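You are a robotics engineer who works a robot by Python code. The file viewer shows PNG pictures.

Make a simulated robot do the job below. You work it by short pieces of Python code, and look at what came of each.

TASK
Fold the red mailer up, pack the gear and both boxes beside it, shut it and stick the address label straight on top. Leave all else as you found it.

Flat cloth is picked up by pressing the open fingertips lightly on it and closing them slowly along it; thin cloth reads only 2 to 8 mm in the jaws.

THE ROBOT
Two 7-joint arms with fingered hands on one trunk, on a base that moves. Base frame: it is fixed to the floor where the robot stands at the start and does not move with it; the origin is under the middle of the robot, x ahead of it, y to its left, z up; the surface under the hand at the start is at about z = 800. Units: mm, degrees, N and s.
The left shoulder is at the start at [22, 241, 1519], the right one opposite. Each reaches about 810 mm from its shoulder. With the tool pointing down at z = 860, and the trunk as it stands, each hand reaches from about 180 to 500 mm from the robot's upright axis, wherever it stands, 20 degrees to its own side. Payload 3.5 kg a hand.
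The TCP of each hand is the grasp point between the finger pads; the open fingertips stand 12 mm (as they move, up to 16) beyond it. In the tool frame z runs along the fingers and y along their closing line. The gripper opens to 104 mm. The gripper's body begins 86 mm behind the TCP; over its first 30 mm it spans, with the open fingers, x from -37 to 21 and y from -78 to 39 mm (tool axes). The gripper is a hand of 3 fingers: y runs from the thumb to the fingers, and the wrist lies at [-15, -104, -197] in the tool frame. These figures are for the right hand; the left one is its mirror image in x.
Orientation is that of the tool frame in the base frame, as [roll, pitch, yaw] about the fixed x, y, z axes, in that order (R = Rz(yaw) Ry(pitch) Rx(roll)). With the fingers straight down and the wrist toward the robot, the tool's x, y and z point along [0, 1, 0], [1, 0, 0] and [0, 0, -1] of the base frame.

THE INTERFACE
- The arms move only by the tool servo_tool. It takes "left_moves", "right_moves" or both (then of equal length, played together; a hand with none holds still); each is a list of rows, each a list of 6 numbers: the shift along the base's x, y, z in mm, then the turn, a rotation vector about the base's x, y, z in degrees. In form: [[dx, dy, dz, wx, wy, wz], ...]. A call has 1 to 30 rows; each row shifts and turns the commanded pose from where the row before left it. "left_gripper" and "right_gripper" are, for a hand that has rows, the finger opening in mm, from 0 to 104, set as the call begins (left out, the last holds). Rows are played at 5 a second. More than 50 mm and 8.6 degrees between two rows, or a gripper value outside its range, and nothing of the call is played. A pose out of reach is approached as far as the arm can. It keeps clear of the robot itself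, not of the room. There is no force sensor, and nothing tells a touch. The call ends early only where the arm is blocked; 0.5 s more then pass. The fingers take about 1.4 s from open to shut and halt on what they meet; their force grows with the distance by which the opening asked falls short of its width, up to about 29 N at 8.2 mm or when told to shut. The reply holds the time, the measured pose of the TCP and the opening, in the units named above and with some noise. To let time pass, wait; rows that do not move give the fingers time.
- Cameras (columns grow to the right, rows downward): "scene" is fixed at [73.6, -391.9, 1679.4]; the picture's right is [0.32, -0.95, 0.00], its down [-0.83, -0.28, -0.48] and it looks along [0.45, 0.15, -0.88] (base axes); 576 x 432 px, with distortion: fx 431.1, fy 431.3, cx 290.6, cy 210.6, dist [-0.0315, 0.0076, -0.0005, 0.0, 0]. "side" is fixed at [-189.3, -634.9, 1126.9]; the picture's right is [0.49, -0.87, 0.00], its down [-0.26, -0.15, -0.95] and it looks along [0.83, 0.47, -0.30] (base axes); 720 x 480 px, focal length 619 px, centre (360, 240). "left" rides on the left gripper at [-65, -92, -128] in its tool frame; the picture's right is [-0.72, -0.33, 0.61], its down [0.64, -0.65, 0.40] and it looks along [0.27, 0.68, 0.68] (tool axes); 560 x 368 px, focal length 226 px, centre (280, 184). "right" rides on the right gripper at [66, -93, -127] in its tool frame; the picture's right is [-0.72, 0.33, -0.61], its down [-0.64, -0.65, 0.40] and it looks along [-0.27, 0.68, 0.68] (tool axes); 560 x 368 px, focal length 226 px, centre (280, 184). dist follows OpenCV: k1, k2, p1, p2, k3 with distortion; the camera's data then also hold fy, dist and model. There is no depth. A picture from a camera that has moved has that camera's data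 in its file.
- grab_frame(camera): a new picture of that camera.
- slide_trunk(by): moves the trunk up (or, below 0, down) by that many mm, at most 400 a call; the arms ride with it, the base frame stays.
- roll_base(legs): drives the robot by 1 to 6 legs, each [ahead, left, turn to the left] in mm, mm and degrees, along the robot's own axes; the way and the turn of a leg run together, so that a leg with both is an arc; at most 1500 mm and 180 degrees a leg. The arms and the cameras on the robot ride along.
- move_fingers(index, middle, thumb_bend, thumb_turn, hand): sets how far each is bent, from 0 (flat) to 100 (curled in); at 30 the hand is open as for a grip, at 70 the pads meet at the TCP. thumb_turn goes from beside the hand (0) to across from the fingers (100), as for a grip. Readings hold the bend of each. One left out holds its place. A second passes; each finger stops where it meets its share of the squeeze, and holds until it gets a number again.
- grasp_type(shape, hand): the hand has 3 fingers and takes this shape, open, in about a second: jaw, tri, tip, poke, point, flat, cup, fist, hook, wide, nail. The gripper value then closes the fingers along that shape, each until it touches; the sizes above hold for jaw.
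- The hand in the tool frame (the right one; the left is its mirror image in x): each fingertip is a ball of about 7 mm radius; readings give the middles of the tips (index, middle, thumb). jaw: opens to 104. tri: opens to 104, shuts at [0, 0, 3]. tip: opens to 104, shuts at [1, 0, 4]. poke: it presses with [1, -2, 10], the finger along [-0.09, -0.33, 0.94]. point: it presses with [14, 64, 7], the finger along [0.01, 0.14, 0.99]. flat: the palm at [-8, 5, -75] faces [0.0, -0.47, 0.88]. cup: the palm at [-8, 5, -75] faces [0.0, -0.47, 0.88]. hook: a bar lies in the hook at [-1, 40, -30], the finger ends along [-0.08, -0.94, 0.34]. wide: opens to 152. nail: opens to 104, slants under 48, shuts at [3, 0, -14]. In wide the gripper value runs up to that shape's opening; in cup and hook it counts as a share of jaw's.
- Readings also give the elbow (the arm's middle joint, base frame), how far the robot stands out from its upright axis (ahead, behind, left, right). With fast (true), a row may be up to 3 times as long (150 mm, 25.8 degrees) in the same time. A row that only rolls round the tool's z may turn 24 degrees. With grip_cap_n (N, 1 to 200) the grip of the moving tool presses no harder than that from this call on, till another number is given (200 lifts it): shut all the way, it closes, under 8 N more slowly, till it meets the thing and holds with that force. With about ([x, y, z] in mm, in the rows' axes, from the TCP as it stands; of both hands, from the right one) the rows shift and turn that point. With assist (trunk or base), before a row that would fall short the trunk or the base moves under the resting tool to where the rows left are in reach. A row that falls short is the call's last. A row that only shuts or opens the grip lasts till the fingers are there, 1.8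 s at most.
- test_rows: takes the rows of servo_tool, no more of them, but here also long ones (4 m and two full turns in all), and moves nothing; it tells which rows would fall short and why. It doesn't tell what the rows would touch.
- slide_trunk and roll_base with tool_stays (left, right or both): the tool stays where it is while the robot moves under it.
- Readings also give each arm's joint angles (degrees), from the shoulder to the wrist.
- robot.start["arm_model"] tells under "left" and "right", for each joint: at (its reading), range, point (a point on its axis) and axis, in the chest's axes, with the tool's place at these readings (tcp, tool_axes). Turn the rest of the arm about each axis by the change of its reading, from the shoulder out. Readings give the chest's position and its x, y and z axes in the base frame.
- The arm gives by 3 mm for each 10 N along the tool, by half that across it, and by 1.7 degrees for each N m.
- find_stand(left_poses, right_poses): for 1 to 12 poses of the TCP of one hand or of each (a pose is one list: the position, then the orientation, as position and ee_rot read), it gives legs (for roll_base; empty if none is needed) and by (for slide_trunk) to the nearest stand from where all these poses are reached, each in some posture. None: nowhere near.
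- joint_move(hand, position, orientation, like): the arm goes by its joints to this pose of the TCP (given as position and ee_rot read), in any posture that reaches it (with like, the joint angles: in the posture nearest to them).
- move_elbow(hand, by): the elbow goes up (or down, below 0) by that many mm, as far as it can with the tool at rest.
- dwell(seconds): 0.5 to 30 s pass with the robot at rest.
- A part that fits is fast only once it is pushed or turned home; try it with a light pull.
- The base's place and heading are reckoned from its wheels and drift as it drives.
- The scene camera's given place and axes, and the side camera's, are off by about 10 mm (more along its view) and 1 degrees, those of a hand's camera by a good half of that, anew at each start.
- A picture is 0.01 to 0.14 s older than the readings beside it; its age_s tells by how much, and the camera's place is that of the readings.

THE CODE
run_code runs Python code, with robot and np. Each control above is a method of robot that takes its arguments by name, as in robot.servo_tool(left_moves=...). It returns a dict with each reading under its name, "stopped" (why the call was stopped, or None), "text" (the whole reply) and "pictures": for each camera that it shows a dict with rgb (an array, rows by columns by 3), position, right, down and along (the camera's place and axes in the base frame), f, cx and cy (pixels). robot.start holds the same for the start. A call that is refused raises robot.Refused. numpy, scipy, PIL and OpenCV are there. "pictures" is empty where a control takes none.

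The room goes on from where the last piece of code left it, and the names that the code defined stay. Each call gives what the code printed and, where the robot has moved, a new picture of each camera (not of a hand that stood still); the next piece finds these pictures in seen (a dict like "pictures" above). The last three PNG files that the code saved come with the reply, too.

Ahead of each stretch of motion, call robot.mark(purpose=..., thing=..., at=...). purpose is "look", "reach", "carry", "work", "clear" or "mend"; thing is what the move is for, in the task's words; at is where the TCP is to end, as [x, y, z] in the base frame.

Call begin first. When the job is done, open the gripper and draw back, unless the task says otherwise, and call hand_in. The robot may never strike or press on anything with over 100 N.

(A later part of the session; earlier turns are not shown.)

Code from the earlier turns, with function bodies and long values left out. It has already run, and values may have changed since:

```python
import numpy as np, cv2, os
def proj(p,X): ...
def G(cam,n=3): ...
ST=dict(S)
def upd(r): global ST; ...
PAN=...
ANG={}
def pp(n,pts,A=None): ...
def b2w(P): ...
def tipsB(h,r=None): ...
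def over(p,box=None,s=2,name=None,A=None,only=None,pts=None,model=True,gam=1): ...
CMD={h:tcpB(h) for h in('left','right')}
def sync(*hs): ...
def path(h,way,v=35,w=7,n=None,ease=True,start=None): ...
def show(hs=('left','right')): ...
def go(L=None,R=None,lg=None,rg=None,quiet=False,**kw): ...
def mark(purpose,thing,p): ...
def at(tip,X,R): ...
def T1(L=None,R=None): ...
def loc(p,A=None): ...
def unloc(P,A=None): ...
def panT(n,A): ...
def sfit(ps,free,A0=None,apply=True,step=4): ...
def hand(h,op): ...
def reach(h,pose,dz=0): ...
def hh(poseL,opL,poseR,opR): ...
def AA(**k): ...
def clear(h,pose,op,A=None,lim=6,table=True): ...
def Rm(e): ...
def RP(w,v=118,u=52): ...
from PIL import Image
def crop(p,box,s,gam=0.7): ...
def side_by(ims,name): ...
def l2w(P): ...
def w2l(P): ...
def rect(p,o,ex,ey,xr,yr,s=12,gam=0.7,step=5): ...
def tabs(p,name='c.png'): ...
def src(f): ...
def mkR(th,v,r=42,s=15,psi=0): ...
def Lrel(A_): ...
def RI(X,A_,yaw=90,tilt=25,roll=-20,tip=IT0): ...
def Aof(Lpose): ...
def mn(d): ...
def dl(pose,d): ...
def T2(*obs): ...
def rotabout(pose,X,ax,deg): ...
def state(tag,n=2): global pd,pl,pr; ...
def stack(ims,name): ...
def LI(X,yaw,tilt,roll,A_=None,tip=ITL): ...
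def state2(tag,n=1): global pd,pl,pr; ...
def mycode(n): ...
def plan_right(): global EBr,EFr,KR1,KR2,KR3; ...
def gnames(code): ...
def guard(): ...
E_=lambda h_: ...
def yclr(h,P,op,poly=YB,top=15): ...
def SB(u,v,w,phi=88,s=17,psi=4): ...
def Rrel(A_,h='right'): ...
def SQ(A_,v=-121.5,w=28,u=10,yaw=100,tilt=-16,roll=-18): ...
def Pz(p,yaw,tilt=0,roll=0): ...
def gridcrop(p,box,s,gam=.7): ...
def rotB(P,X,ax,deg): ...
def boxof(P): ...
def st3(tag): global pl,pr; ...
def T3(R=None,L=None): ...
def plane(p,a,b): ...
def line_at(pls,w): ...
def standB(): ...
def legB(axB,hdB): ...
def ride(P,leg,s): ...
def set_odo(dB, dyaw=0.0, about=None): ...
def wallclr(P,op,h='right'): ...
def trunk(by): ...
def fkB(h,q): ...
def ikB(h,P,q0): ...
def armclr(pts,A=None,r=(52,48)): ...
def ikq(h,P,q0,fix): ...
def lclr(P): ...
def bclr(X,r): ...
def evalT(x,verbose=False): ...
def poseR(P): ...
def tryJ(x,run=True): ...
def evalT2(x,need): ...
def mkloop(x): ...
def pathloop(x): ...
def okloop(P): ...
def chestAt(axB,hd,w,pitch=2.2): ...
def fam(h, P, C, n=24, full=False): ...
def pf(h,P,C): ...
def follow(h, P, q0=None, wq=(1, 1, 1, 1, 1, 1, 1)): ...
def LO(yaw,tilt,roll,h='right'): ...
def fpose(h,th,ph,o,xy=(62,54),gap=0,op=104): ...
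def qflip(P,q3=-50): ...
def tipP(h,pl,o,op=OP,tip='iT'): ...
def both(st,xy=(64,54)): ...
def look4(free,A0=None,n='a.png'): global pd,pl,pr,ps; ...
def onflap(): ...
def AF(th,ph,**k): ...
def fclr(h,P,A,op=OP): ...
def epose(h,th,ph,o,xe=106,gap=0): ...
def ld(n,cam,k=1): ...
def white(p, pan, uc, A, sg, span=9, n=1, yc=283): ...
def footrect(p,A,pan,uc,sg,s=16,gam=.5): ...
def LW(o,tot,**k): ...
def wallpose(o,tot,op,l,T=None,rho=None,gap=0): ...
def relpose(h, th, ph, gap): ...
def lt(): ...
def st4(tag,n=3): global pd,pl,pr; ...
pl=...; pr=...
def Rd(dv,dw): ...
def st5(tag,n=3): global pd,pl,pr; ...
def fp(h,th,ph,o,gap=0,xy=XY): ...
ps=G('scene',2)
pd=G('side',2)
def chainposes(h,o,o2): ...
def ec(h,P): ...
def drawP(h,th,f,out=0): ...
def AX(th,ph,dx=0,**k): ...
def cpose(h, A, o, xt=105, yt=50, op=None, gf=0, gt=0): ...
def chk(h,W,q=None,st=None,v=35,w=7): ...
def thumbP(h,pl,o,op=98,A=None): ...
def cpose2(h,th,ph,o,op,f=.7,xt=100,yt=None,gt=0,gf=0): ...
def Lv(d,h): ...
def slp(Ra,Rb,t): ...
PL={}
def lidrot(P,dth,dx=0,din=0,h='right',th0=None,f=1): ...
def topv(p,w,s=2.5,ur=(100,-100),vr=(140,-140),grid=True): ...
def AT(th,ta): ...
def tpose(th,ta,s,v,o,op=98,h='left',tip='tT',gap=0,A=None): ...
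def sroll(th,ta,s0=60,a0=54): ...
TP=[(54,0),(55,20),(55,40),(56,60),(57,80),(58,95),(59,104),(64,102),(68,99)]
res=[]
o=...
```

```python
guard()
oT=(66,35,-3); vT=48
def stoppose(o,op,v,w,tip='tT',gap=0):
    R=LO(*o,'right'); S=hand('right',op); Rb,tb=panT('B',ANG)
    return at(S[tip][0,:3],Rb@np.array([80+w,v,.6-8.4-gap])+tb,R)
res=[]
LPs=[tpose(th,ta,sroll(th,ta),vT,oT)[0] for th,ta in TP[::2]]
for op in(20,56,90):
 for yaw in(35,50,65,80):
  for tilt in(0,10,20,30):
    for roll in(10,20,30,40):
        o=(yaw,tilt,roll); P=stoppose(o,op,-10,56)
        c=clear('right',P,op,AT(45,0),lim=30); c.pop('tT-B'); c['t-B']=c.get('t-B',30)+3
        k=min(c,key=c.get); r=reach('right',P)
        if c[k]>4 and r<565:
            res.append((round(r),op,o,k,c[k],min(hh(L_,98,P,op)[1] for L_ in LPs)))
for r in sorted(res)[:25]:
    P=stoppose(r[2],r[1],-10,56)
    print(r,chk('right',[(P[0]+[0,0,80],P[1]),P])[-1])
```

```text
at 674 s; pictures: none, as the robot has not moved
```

```python
guard()
res=[]
for op in(20,56,90):
 for yaw in(20,35,50,65,80):
  for tilt in(-10,0,10,20,30):
    for roll in(10,20,30,40):
        o=(yaw,tilt,roll); P=stoppose(o,op,-10,62)
        c=clear('right',P,op,AT(45,0),lim=30); c.pop('tT-B'); c['t-B']=c.get('t-B',30)+3
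        k=min(c,key=c.get); r=reach('right',P)
        if c[k]>2: res.append((round(r),op,o,k,c[k],min(hh(L_,98,P,op)[1] for L_ in LPs)))
for r in sorted(res)[:20]: print(r)
print(fkB('right',ST['right_joint angles'])[1].round())
```

```text
(548, 90, (20, -10, 20), 't-lid', 2.4, 70.3)
(548, 90, (20, 0, 40), 't-lid', 2.2, 62.6)
(555, 90, (20, -10, 30), 't-lid', 3.1, 76.0)
(560, 90, (35, 0, 30), 't-lid', 2.5, 58.3)
(565, 90, (20, -10, 40), 't-lid', 3.8, 84.9)
(567, 90, (35, -10, 20), 't-lid', 2.9, 67.2)
(568, 90, (35, 10, 40), 't-lid', 2.4, 63.2)
(574, 90, (50, 10, 30), 't-lid', 2.2, 58.4)
(580, 90, (35, 0, 40), 't-lid', 3.8, 77.1)
(581, 90, (35, -10, 30), 't-lid', 4.1, 79.9)
(582, 56, (35, -10, 40), 't-lid', 2.6, 84.4)
(586, 90, (50, -10, 20), 't-lid', 3.1, 65.9)
(587, 90, (65, 0, 20), 't-lid', 2.1, 55.2)
(588, 90, (50, 0, 30), 't-lid', 3.4, 68.8)
(592, 56, (50, -10, 30), 't-lid', 2.6, 75.9)
(593, 56, (50, 10, 40), 't-lid', 2.2, 80.6)
(596, 90, (50, 30, 40), 't-lid', 2.1, 81.5)
(597, 56, (65, 10, 30), 't-lid', 2.1, 77.8)
(597, 90, (35, -10, 40), 't-lid', 5.3, 94.8)
(597, 90, (50, 20, 40), 't-lid', 3.0, 79.1)
[[-409. -220.  527.]
 [-413. -287.  527.]
 [-418. -342.  455.]
 [-405. -461.  279.]
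 [-326. -443.  232.]
 [-158. -370.  183.]
 [-128. -326.  174.]]
at 674 s; pictures: none, as the robot has not moved
```

```python
guard()
res=[]; vT=35
LPs=[tpose(th,ta,sroll(th,ta),vT,oT)[0] for th,ta in TP[::2]]
for yaw in(84,87,90,93):
  for tilt in(5,12,18):
    for roll in(10,15,20):
        o=(yaw,tilt,roll); P=stoppose(o,104,-98,62-119*np.sin(np.radians(tilt)))
        c=clear('right',P,104,AT(50,0),lim=30)
        ci=min(v for k,v in c.items() if k[0] in'im' ); ct=min(v for k,v in c.items() if k[0]=='t' and 'table' not in k)
        res.append((round(reach('right',P)),o,ci,ct,c.get('iT-B'),c.get('tT-table'),min(hh(L_,98,P,104)[1] for L_ in LPs)))
for r in sorted(res): 
    if abs(r[2]-r[3])<4: print(r)
```

```text
(566, (87, 5, 10), -0.2, -0.5, -0.2, None, 93.2)
(572, (87, 12, 10), -1.3, -0.8, -1.3, None, 105.8)
(581, (87, 18, 10), -2.3, -1.2, -2.3, 19.6, 107.5)
(582, (87, 5, 15), -0.2, 0.4, -0.2, None, 101.8)
(589, (87, 12, 15), -1.3, 0.4, -1.3, None, 113.4)
(593, (84, 18, 15), 3.6, 0.4, 3.6, 19.6, 117.5)
(597, (87, 18, 15), -2.3, 0.4, -2.3, 19.6, 115.1)
(599, (87, 5, 20), -0.2, 0.4, -0.2, None, 111.1)
(606, (87, 12, 20), -1.3, 0.4, -1.3, None, 121.8)
(609, (84, 18, 20), 3.6, 0.4, 3.6, 19.6, 125.2)
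(614, (87, 18, 20), -2.3, 0.4, -2.3, 19.6, 122.8)
at 674 s; pictures: none, as the robot has not moved
```

```python
guard()
print(src(trunk)); print(src(sync))
oB=(87,6,13); DZ=60
def up(P,d=DZ): return (P[0]+[0,0,d],P[1])
PB=stoppose(oB,104,-92,46,gap=2.5)
def planLR(th0=54):
    out={}
    c=CMD['right']; out['right']=([(c[0]+Lv((0,-22,14),'right'),c[1])],[(loc([70,-85,150]),slp(c[1],PB[1],.55)),(PB[0]+Lv((22,0,48),'right'),slp(c[1],PB[1],.95)),(PB[0]+Lv((5,0,8),'right'),PB[1]),PB])
    c=CMD['left']; PT=tpose(th0,0,58,vT,oT,gap=22)[0]; R1=slp(c[1],PT[1],.4); R2=slp(c[1],PT[1],.8); tt=hand('left',98)['tT'][0,:3]
    out['left']=([(c[0]+Lv((0,-22,14),'left'),c[1])],[at(tt,loc([-42,150,170]),R1),at(tt,loc([-60,128,232]),R2),PT])
    return out
PLN=planLR()
for h in('right','left'):
    q=follow(h,path(h,[up(CMD[h])]))[-1][0]; print(h,q.round())
    W=PLN[h][0]+PLN[h][1]
    if h=='left': W=W+[tpose(th,ta,sroll(th,ta),vT,oT)[0] for th,ta in TP[::2]]
    for x in chk(h,[up(P) for P in W],q=q,st=up(CMD[h])): print('   ',x)
    P1=path(h,PLN[h][0],n=2); P2=path(h,PLN[h][1],start=P1[-1],n=12)
    print(len(path(h,PLN[h][1],start=P1[-1])),reach(h,up(W[-1])))
    for k,P in enumerate(P1+P2): print('  ',k,clear(h,P,56 if k<3 else 75 if k<5 else 100,AT(54,0),lim=10),clear(h,P,56 if k<3 else 75 if k<5 else 100,AT(44,0),lim=3))
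```

```text
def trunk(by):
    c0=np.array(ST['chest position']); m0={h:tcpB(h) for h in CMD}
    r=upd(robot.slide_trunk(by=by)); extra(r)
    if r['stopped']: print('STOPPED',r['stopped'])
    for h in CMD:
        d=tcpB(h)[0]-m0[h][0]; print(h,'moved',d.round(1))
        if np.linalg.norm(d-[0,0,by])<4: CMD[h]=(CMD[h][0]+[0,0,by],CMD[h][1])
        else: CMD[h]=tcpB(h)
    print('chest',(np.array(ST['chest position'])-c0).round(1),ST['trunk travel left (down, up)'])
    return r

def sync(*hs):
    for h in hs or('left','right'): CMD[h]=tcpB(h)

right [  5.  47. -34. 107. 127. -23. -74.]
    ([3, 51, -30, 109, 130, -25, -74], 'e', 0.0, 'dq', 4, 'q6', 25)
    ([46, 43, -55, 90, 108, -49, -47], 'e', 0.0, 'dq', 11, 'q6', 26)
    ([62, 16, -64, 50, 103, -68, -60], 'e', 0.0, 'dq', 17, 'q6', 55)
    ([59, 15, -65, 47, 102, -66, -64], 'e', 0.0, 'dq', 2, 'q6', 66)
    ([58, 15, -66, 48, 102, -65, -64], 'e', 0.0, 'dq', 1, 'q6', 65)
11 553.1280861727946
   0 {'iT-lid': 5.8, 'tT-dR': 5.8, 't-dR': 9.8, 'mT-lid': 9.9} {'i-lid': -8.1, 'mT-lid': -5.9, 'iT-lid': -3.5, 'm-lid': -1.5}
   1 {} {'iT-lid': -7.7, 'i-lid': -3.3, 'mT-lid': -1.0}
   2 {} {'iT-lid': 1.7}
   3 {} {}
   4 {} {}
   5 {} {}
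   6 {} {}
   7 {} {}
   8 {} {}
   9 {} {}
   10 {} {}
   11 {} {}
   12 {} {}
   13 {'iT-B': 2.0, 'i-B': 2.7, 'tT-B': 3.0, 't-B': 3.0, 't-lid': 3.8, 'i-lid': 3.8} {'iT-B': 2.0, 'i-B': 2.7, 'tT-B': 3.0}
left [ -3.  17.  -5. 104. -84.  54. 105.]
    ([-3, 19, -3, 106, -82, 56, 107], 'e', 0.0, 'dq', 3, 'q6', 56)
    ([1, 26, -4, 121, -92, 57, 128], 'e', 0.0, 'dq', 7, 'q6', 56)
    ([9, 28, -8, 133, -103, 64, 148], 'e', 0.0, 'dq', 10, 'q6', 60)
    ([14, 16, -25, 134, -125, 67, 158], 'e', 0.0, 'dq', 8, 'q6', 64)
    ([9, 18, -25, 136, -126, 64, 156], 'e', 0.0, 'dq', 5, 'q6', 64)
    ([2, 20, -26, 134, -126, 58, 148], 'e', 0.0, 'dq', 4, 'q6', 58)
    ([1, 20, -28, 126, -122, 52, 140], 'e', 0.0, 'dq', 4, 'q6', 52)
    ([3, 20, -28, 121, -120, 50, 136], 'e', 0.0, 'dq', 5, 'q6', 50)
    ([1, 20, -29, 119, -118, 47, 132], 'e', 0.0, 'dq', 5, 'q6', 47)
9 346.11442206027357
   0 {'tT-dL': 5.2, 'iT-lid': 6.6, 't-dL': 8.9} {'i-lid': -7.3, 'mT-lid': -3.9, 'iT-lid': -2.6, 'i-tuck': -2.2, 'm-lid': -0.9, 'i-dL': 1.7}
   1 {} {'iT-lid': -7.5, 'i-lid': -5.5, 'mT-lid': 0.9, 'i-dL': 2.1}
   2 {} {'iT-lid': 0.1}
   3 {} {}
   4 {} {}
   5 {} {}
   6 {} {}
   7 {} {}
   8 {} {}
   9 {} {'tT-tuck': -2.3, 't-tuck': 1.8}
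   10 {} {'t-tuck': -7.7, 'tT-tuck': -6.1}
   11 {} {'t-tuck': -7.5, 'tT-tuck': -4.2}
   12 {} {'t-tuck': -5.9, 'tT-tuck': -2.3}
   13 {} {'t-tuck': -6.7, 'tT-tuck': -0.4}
at 674 s; pictures: none, as the robot has not moved
```

```python
guard()
c=CMD['right']; R1=[(c[0]+Lv((0,-12,0),'right'),c[1])]
c=CMD['left']; L1=[(c[0]+Lv((0,-20,10),'left'),c[1])]
mark('clear','dust flaps of the red mailer',L1[-1][0])
go(path('left',L1,n=2),path('right',R1,n=2),quiet=True)
PT=tpose(53,0,58,vT,oT,gap=16)[0]
mark('reach','tuck flap of the red mailer',PT[0])
r=upd(robot.slide_trunk(by=-50,tool_stays='both')); print(r['stopped']); show(['left','right'])
c=CMD['left']; Ra=slp(c[1],PT[1],.4); Rb_=slp(c[1],PT[1],.8); tt=hand('left',98)['tT'][0,:3]
W=[at(tt,loc([-44,150,170]),Ra),at(tt,loc([-62,128,230]),Rb_),PT]
Lp=path('left',W,n=11)
print([clear('left',P,56 if k<1 else 75 if k<3 else 98,AT(52,0),lim=8) for k,P in enumerate(Lp)], min(hh(P,98,CMD['right'],56)[1] for P in Lp))
print(chk('left',W)); print(T1(Lp,None))
```

```text
None
left tcp [-27.41  37.56 133.1 ] ytr [-61.55  47.58  -5.34] err [ 0.27 -0.54 -1.16] 0.3 open 55.1 q [-3.5, 17.8, -2.1, 104.4, -82.4, 56.6, 103.4]
   tips [[-20.2, 10.7, 157.0], [-4.7, 18.2, 155.7], [-38.8, 56.8, 104.2]] tool [[-6.1, 35.9, 4.4], [11.2, 35.5, 4.3], [-0.6, -36.4, 3.1]] [49.0, 49.0, 50.0, 100.0]
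right tcp [ -59.41 -192.31  120.5 ] ytr [36.35 40.74 23.93] err [ 0.15 -0.35  1.08] 0.36 open 55.8 q [2.3, 47.0, -30.7, 106.3, 131.0, -25.6, -79.1]
   tips [[-41.1, -170.1, 141.7], [-28.6, -179.7, 137.4], [-80.7, -206.6, 95.1]] tool [[5.6, 35.0, 4.8], [-10.8, 35.5, 4.3], [0.0, -36.0, 2.8]] [48.0, 48.0, 50.0, 100.0]
chest [-406.49  -45.32  478.3 ] pitch 4.1 t 676.6
[{}, {}, {}, {}, {}, {}, {}, {}, {}, {}, {}] 112.5
[([-1, 25, -2, 122, -92, 58, 126], 'e', 0.0, 'dq', 8, 'q6', 56), ([6, 27, -6, 134, -103, 64, 145], 'e', 0.0, 'dq', 10, 'q6', 60), ([11, 15, -24, 136, -126, 67, 155], 'e', 0.0, 'dq', 8, 'q6', 64)]
every row is in reach
at 677 s; pictures: scene, right, left, side
```

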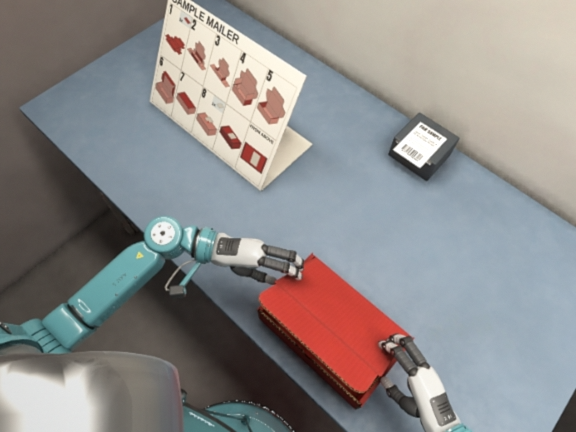

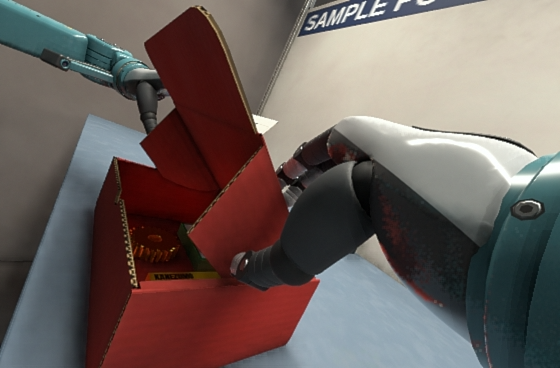

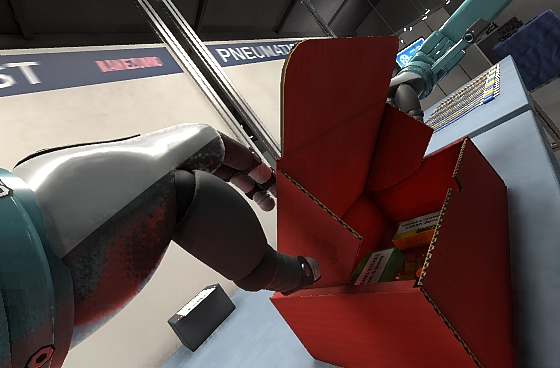

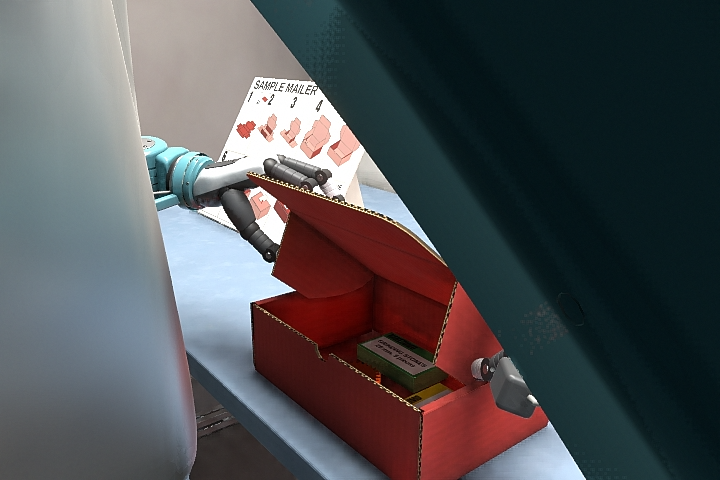

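```python
guard()
go(Lp,None,lg=98)
def lookT(free,A0=None):
    global pr,pl,pd,ps
    pr=G('right'); pl=G('left'); pd=G('side'); ps=G('scene')
    if A0: ANG.update(A0)
    if free: sfit([ps,pd,pl,pr],free)
    over(ps,(220,160,520,432),s=3,name='a.png'); side_by([Image.fromarray(over(pl,(180,60,560,368),s=2.2,gam=.7)),Image.fromarray(over(pr,(0,0,380,368),s=1.84,gam=.7))],'b.png'); over(pd,(200,100,620,480),s=2.4,name='c.png',gam=.7)
    print('theta',round(ANG['lid']+ANG['B']-90,1),'tuck',round(ANG['tuck'],1))
    for h in('left','right'): print(h,[unloc(t).round(1) for t in tipsB(h)])
lookT(['lid','tuck'],dict(dR=91,dL=91))
```

```text
left tcp [-88.92 -80.1  255.8 ] ytr [-74.68  34.86   3.29] err [ 0.23 -0.02 -2.47] 0.47 open 96.7 q [12.0, 16.9, -25.2, 135.4, -126.9, 65.0, 156.0]
   tips [[-81.6, -127.7, 283.9], [-65.2, -123.1, 284.9], [-100.7, -35.4, 222.1]] tool [[-5.8, 55.3, 4.0], [11.3, 55.8, 4.1], [0.4, -57.2, 1.2]] [32.0, 33.0, 34.0, 98.0]
chest [-406.71  -43.93  478.5 ] pitch 4.2 t 679.2
{'lid': 56.1, 'tuck': -2.5} cost 3712 -> 1567
theta 52.1 tuck -2.5
left [array([-36.5, -52.3, 283.9]), array([-21. , -45.2, 284.9]), array([-69.6,  36. , 222.1])]
right [array([ 11.3, -88.7, 141.2]), array([ 23.9, -95.3, 137. ]), array([ -23.7, -129.7,   94.8])]
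at 679 s; pictures: scene, left, side, a.png, b.png, c.png
```

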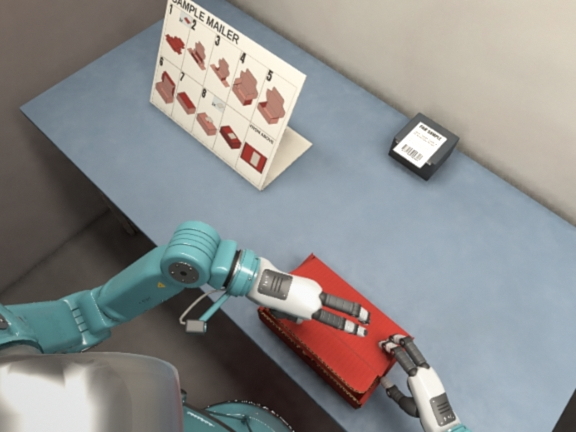

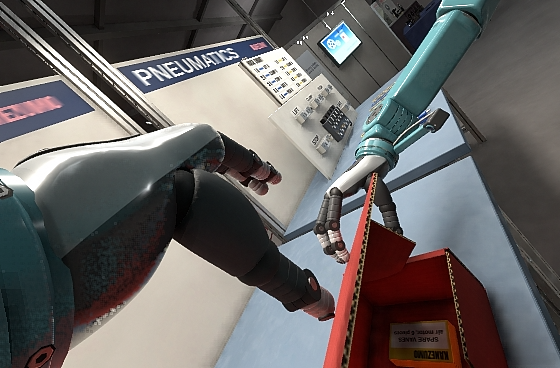

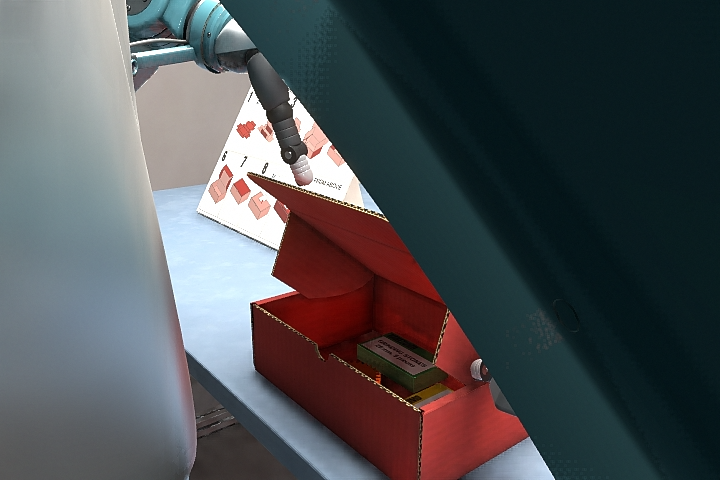

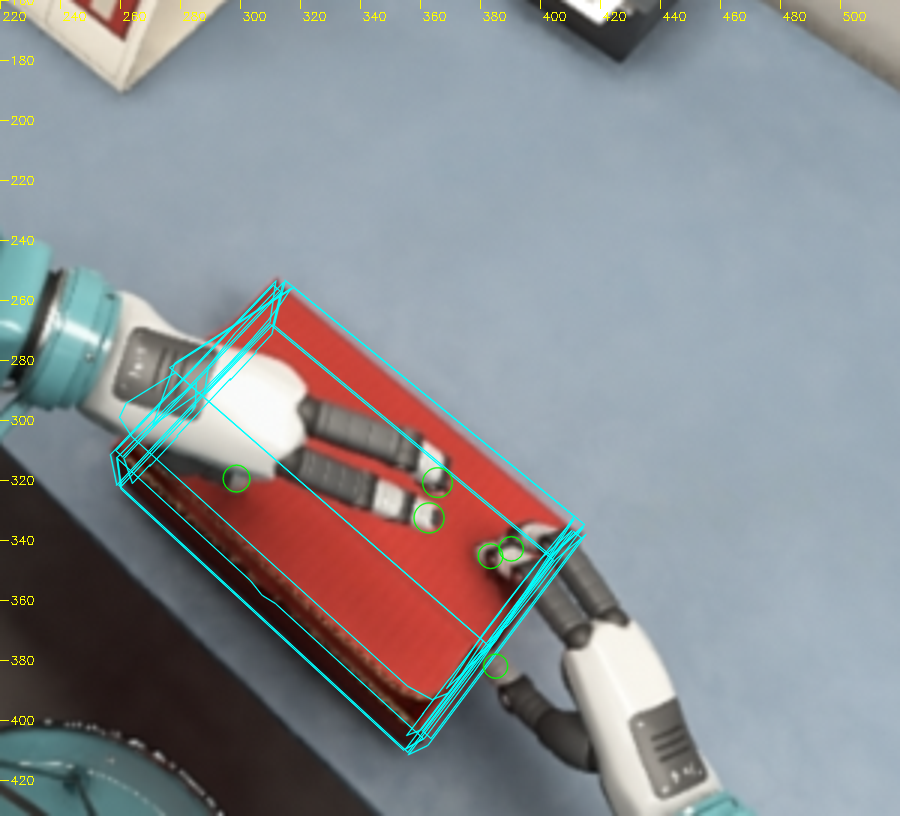

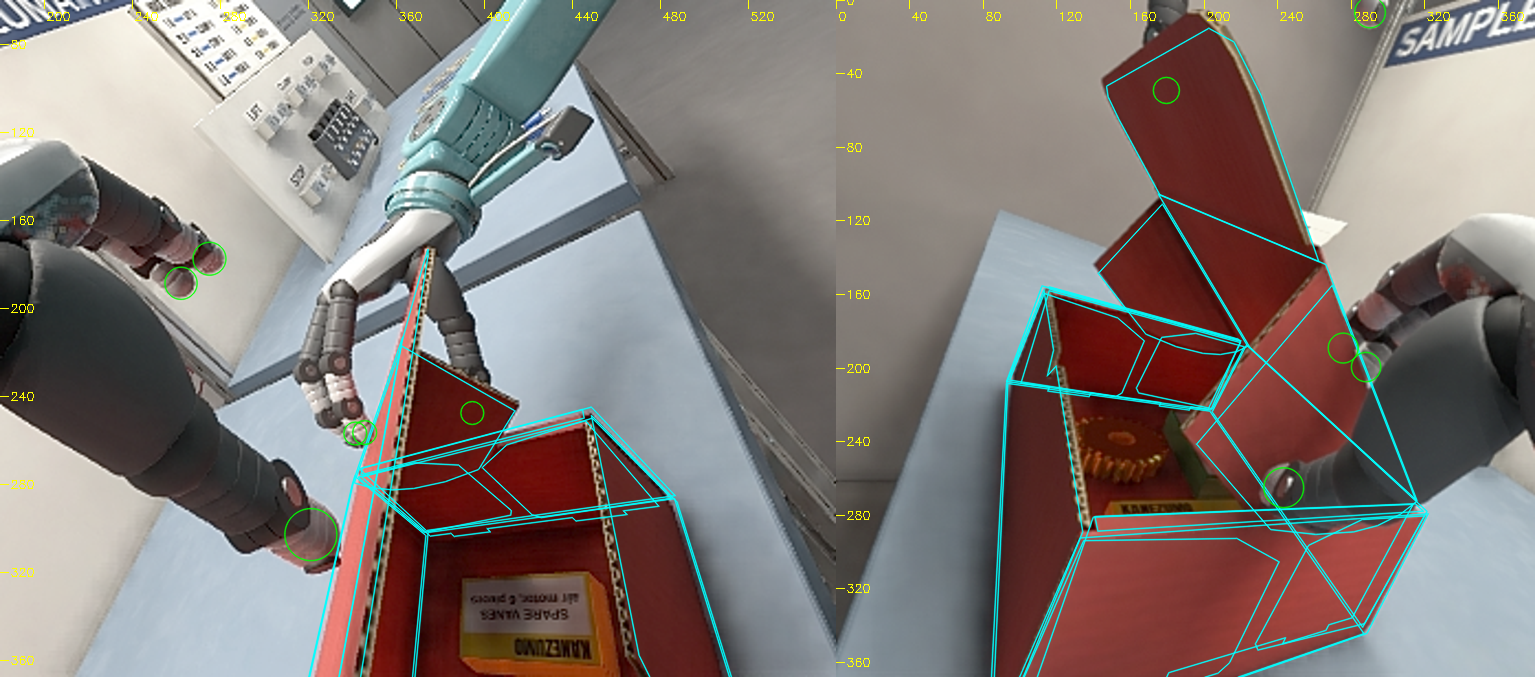

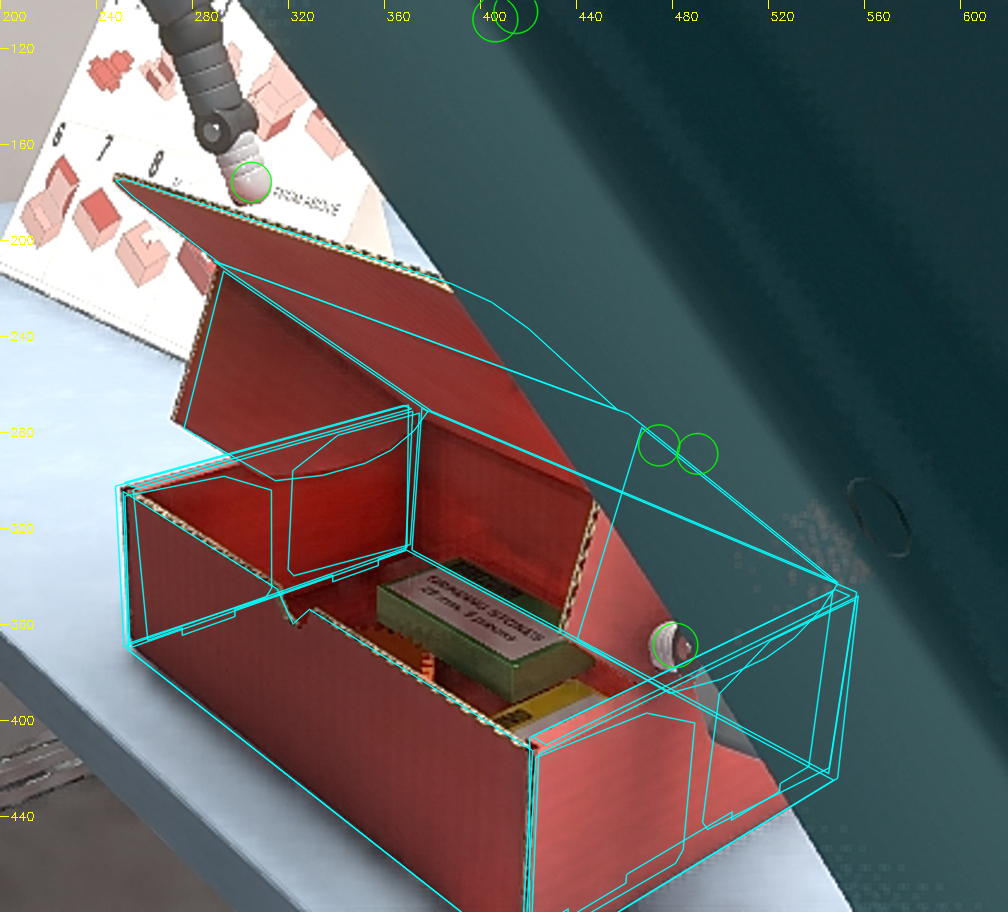

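```python
guard()
lookT(['B','lid','tuck'],dict(B=89,lid=53.5,tuck=0))
```

```text
{'B': 90.5, 'lid': 49.8, 'tuck': 0.4} cost 2373 -> 909
theta 50.4 tuck 0.4
left [array([-36.5, -52.3, 283.9]), array([-21. , -45.2, 284.9]), array([-69.6,  36. , 222.1])]
right [array([ 11.3, -88.7, 141.2]), array([ 23.9, -95.3, 137. ]), array([ -23.7, -129.7,   94.8])]
at 679 s; pictures: a.png, b.png, c.png
```

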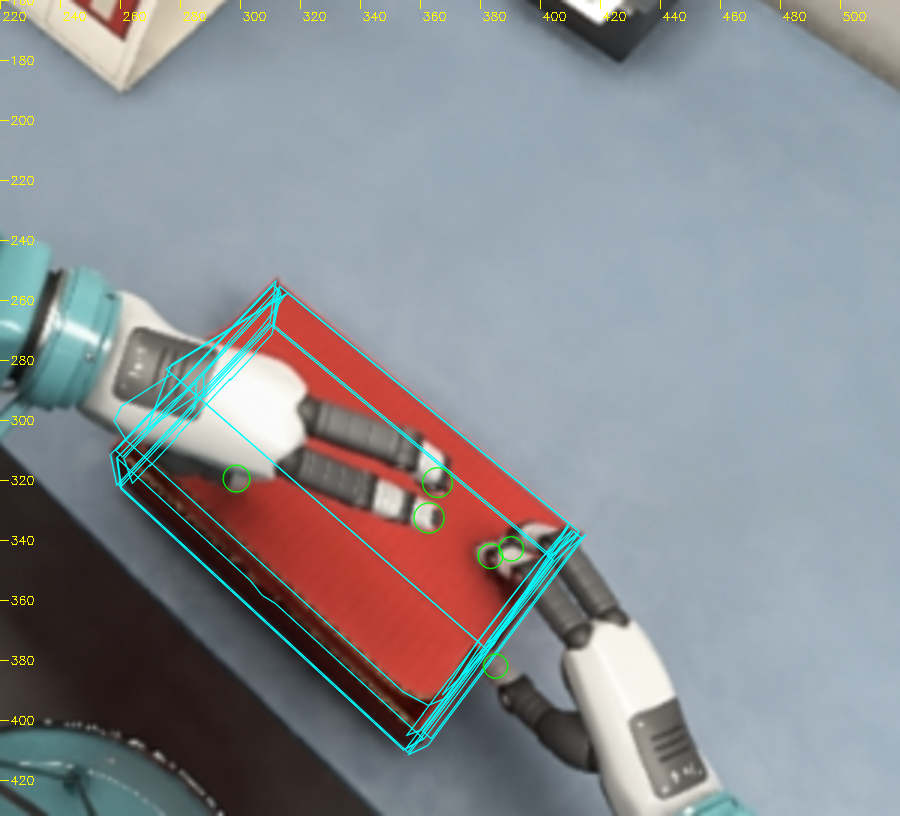

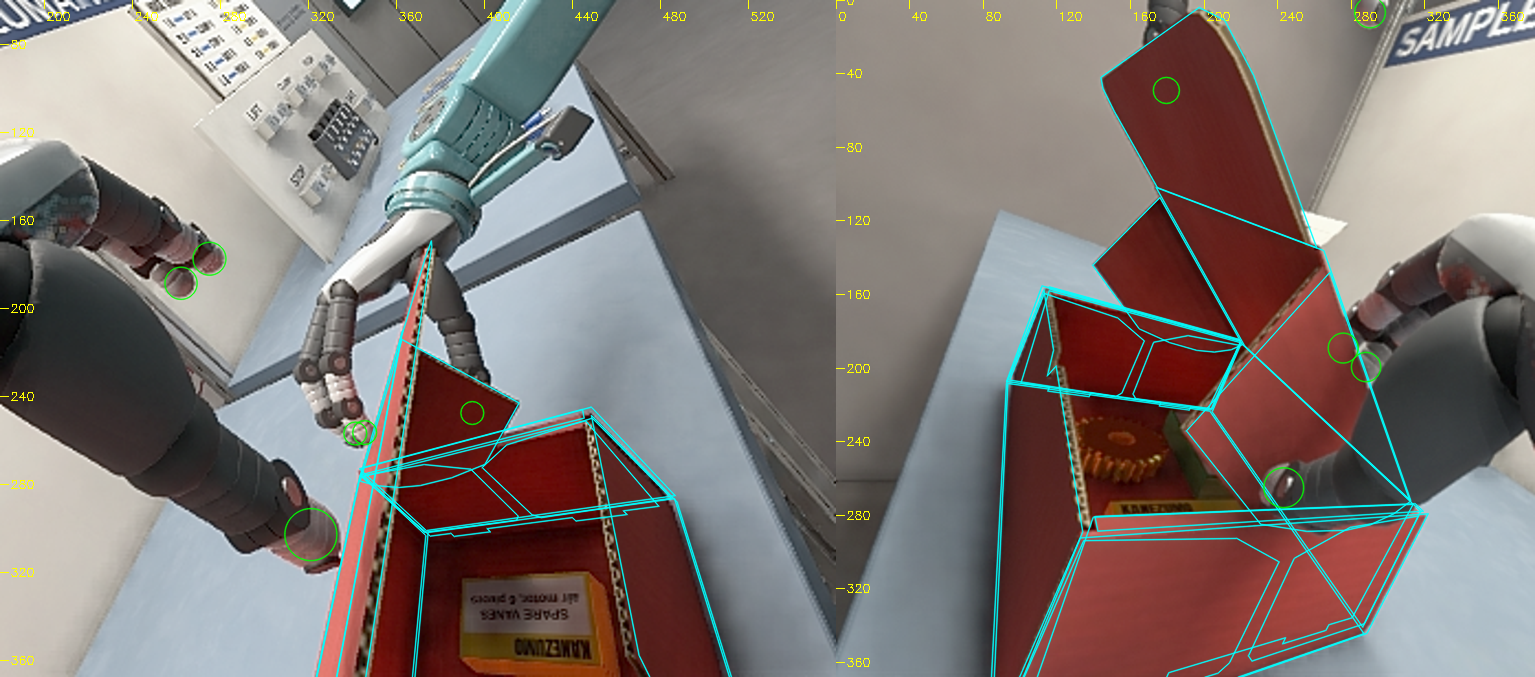

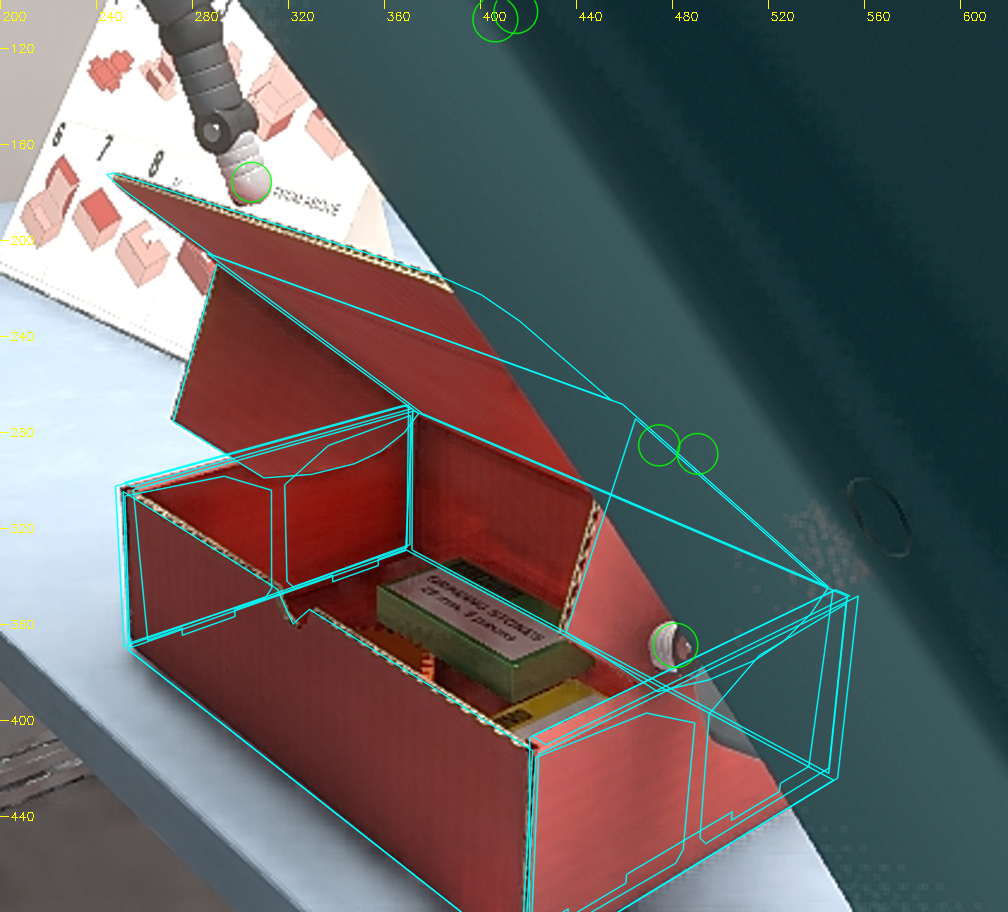

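```python
guard()
ANG.update(B=90.,lid=50.5,tuck=0)
def sroll(th,ta,s0=61,a0=51): return s0-7*np.radians(th+ta-a0)
oB=(87,6,13); PB=stoppose(oB,104,-92,46,gap=2.5)
c=CMD['right']
WR=[(c[0]+Lv((6,-8,24),'right'),slp(c[1],PB[1],.08)),(loc([72,-82,152]),slp(c[1],PB[1],.6)),(PB[0]+Lv((22,0,48),'right'),slp(c[1],PB[1],.95)),(PB[0]+Lv((6,0,8),'right'),PB[1]),PB]
Rp=path('right',WR,n=14)
TP1=[(51,0),(54,8),(55,20),(56,32),(56,42)]
WL=[tpose(th,ta,sroll(th,ta),vT,oT)[0] for th,ta in TP1]
Lp=path('left',WL[:1],n=2,ease=False); Lp+=path('left',WL[1:],n=12,start=Lp[-1])
for k,(a,b) in enumerate(zip(Lp,Rp)): print(k,hh(a,98,b,70 if k<2 else 104),clear('right',b,70 if k<2 else 104,AT(52,0),lim=8),round(reach('right',b)))
print(chk('right',WR)); print(chk('left',WL)[-1])
print(T1(Lp,Rp))
TP2=[(56,42),(56,60),(57,80),(57,95),(58,107),(63.5,106),(68,101)]
for th,ta in TP2:
    P,A=tpose(th,ta,sroll(th,ta),vT,oT); print(th,ta,round(sroll(th,ta)),unloc(pp('tuck',[[379,0,0]],A)[0]).round(),clear('left',P,98,A,lim=10),hh(P,98,PB,104))
print(T1(Lp+[tpose(th,ta,sroll(th,ta),vT,oT)[0] for th,ta in TP2],Rp))
```

```text
0 ('mT/i', 100.9) {} 383
1 ('mT/i', 97.3) {} 381
2 ('mT/i', 90.1) {} 386
3 ('mT/i', 91.9) {} 395
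4 ('mT/i', 96.6) {} 408
5 ('mT/i', 104.5) {} 426
6 ('mT/i', 114.9) {} 445
7 ('mT/palm', 127.2) {} 467
8 ('mT/cam', 130.3) {} 495
9 ('mT/cam', 130.4) {} 523
10 ('mT/cam', 132.9) {} 542
11 ('mT/cam', 130.7) {} 546
12 ('mT/cam', 126.8) {} 547
13 ('mT/cam', 122.5) {'tT-B': 2.9, 'iT-B': 3.0, 't-B': 3.4, 'i-B': 4.2, 't-lid': 5.6, 'i-lid': 5.7} 546
[([9, 54, -35, 110, 128, -24, -70], 'e', 0.0, 'dq', 9, 'q6', 24), ([48, 42, -57, 90, 107, -49, -47], 'e', 0.0, 'dq', 12, 'q6', 28), ([62, 19, -65, 55, 103, -66, -59], 'e', 0.0, 'dq', 15, 'q6', 55), ([59, 17, -66, 51, 102, -64, -62], 'e', 0.0, 'dq', 2, 'q6', 64), ([58, 17, -67, 52, 101, -63, -62], 'e', 0.0, 'dq', 1, 'q6', 63)]
([-1, 21, -27, 135, -127, 55, 146], 'e', 0.0, 'dq', 2, 'q6', 55)
every row is in reach
56 42 55 [-117.    0.  154.] {'tT-tuck': 0.4, 't-tuck': 5.6} ('mT/cam', 122.5)
56 60 53 [-111.   -0.  133.] {'tT-tuck': 0.4, 't-tuck': 5.7} ('mT/cam', 115.9)
57 80 50 [-98.   0. 110.] {'tT-tuck': 0.4, 't-tuck': 5.0} ('mT/cam', 107.6)
57 95 49 [-83.   0.  99.] {'tT-tuck': 0.4, 't-tuck': 4.1} ('mT/cam', 100.6)
58 107 47 [-70.  -0.  91.] {'tT-tuck': 0.4, 't-tuck': 3.0} ('mT/cam', 95.5)
63.5 106 47 [-72.   0.  77.] {'tT-tuck': 0.4, 't-tuck': 2.6} ('mT/cam', 99.6)
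68 101 47 [-77.   0.  66.] {'tT-tuck': 0.4, 't-tuck': 2.7, 'tT-F': 5.9} ('m/cam', 105.2)
every row is in reach
at 679 s; pictures: scene, side
```

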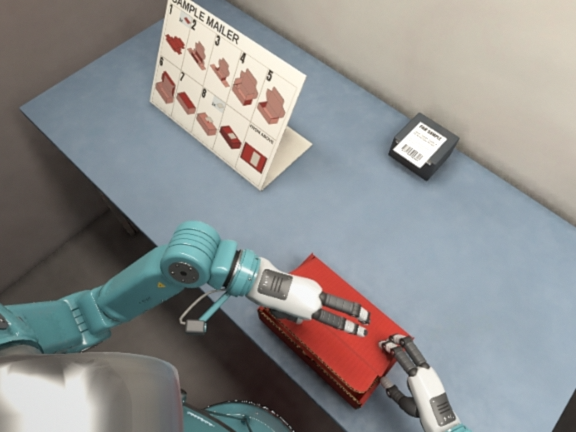

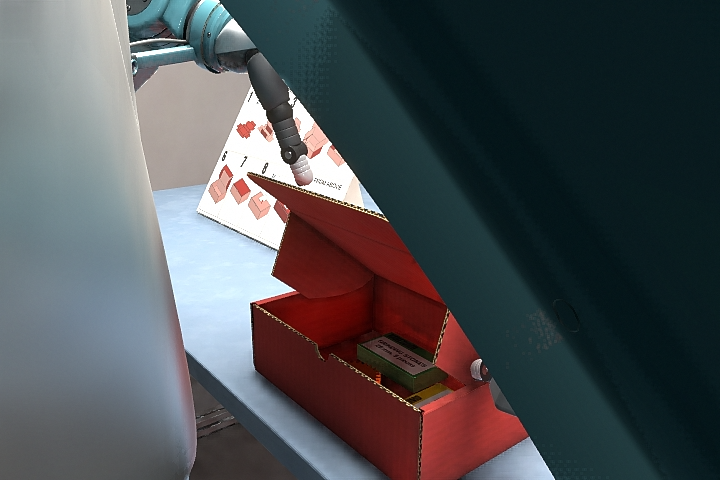

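```python
guard()
mark('work','tuck flap of the red mailer',Lp[-1][0])
go(Lp,Rp,rg=104)
lookT(['du','dv','lid','tuck'],dict(lid=60,tuck=32))
```

```text
left tcp [-122.78  -74.29  198.1 ] ytr [-74.64  34.76   3.04] err [ 0.42  0.45 -0.08] 0.38 open 98.3 q [-0.6, 21.2, -27.3, 134.8, -127.3, 54.4, 146.3]
   tips [[-115.5, -121.9, 226.1], [-99.0, -117.4, 227.0], [-134.6, -29.5, 164.5]] tool [[-5.8, 55.3, 4.0], [11.3, 55.8, 4.1], [0.4, -57.2, 1.2]] [32.0, 33.0, 32.0, 98.0]
right tcp [  51.25 -128.22   54.1 ] ytr [77.98  6.24 12.88] err [-0.02  0.47 -1.59] 0.3 open 101.4 q [58.0, 16.9, -67.4, 51.6, 102.4, -62.7, -63.2]
   tips [[56.3, -70.6, 58.4], [72.9, -72.1, 54.7], [38.8, -184.8, 45.8]] tool [[6.4, 57.5, 3.5], [-10.5, 59.1, 3.6], [-0.1, -58.5, 2.0]] [31.0, 30.0, 30.0, 98.0]
chest [-406.52  -44.3   478.7 ] pitch 4.2 t 682.5
{'du': -37.6, 'dv': -82.3, 'lid': 66.3, 'tuck': 7.0} cost 2605 -> 1635
theta 66.3 tuck 7.0
left [array([-70.8, -51.2, 226.1]), array([-55.2, -44.1, 227. ]), array([-104. ,   37.2,  164.5])]
right [array([91. , 26.1, 58.4]), array([107.6,  27.2,  54.7]), array([ 91.4, -89.4,  45.8])]
at 683 s; pictures: scene, right, left, side, a.png, b.png, c.png
```

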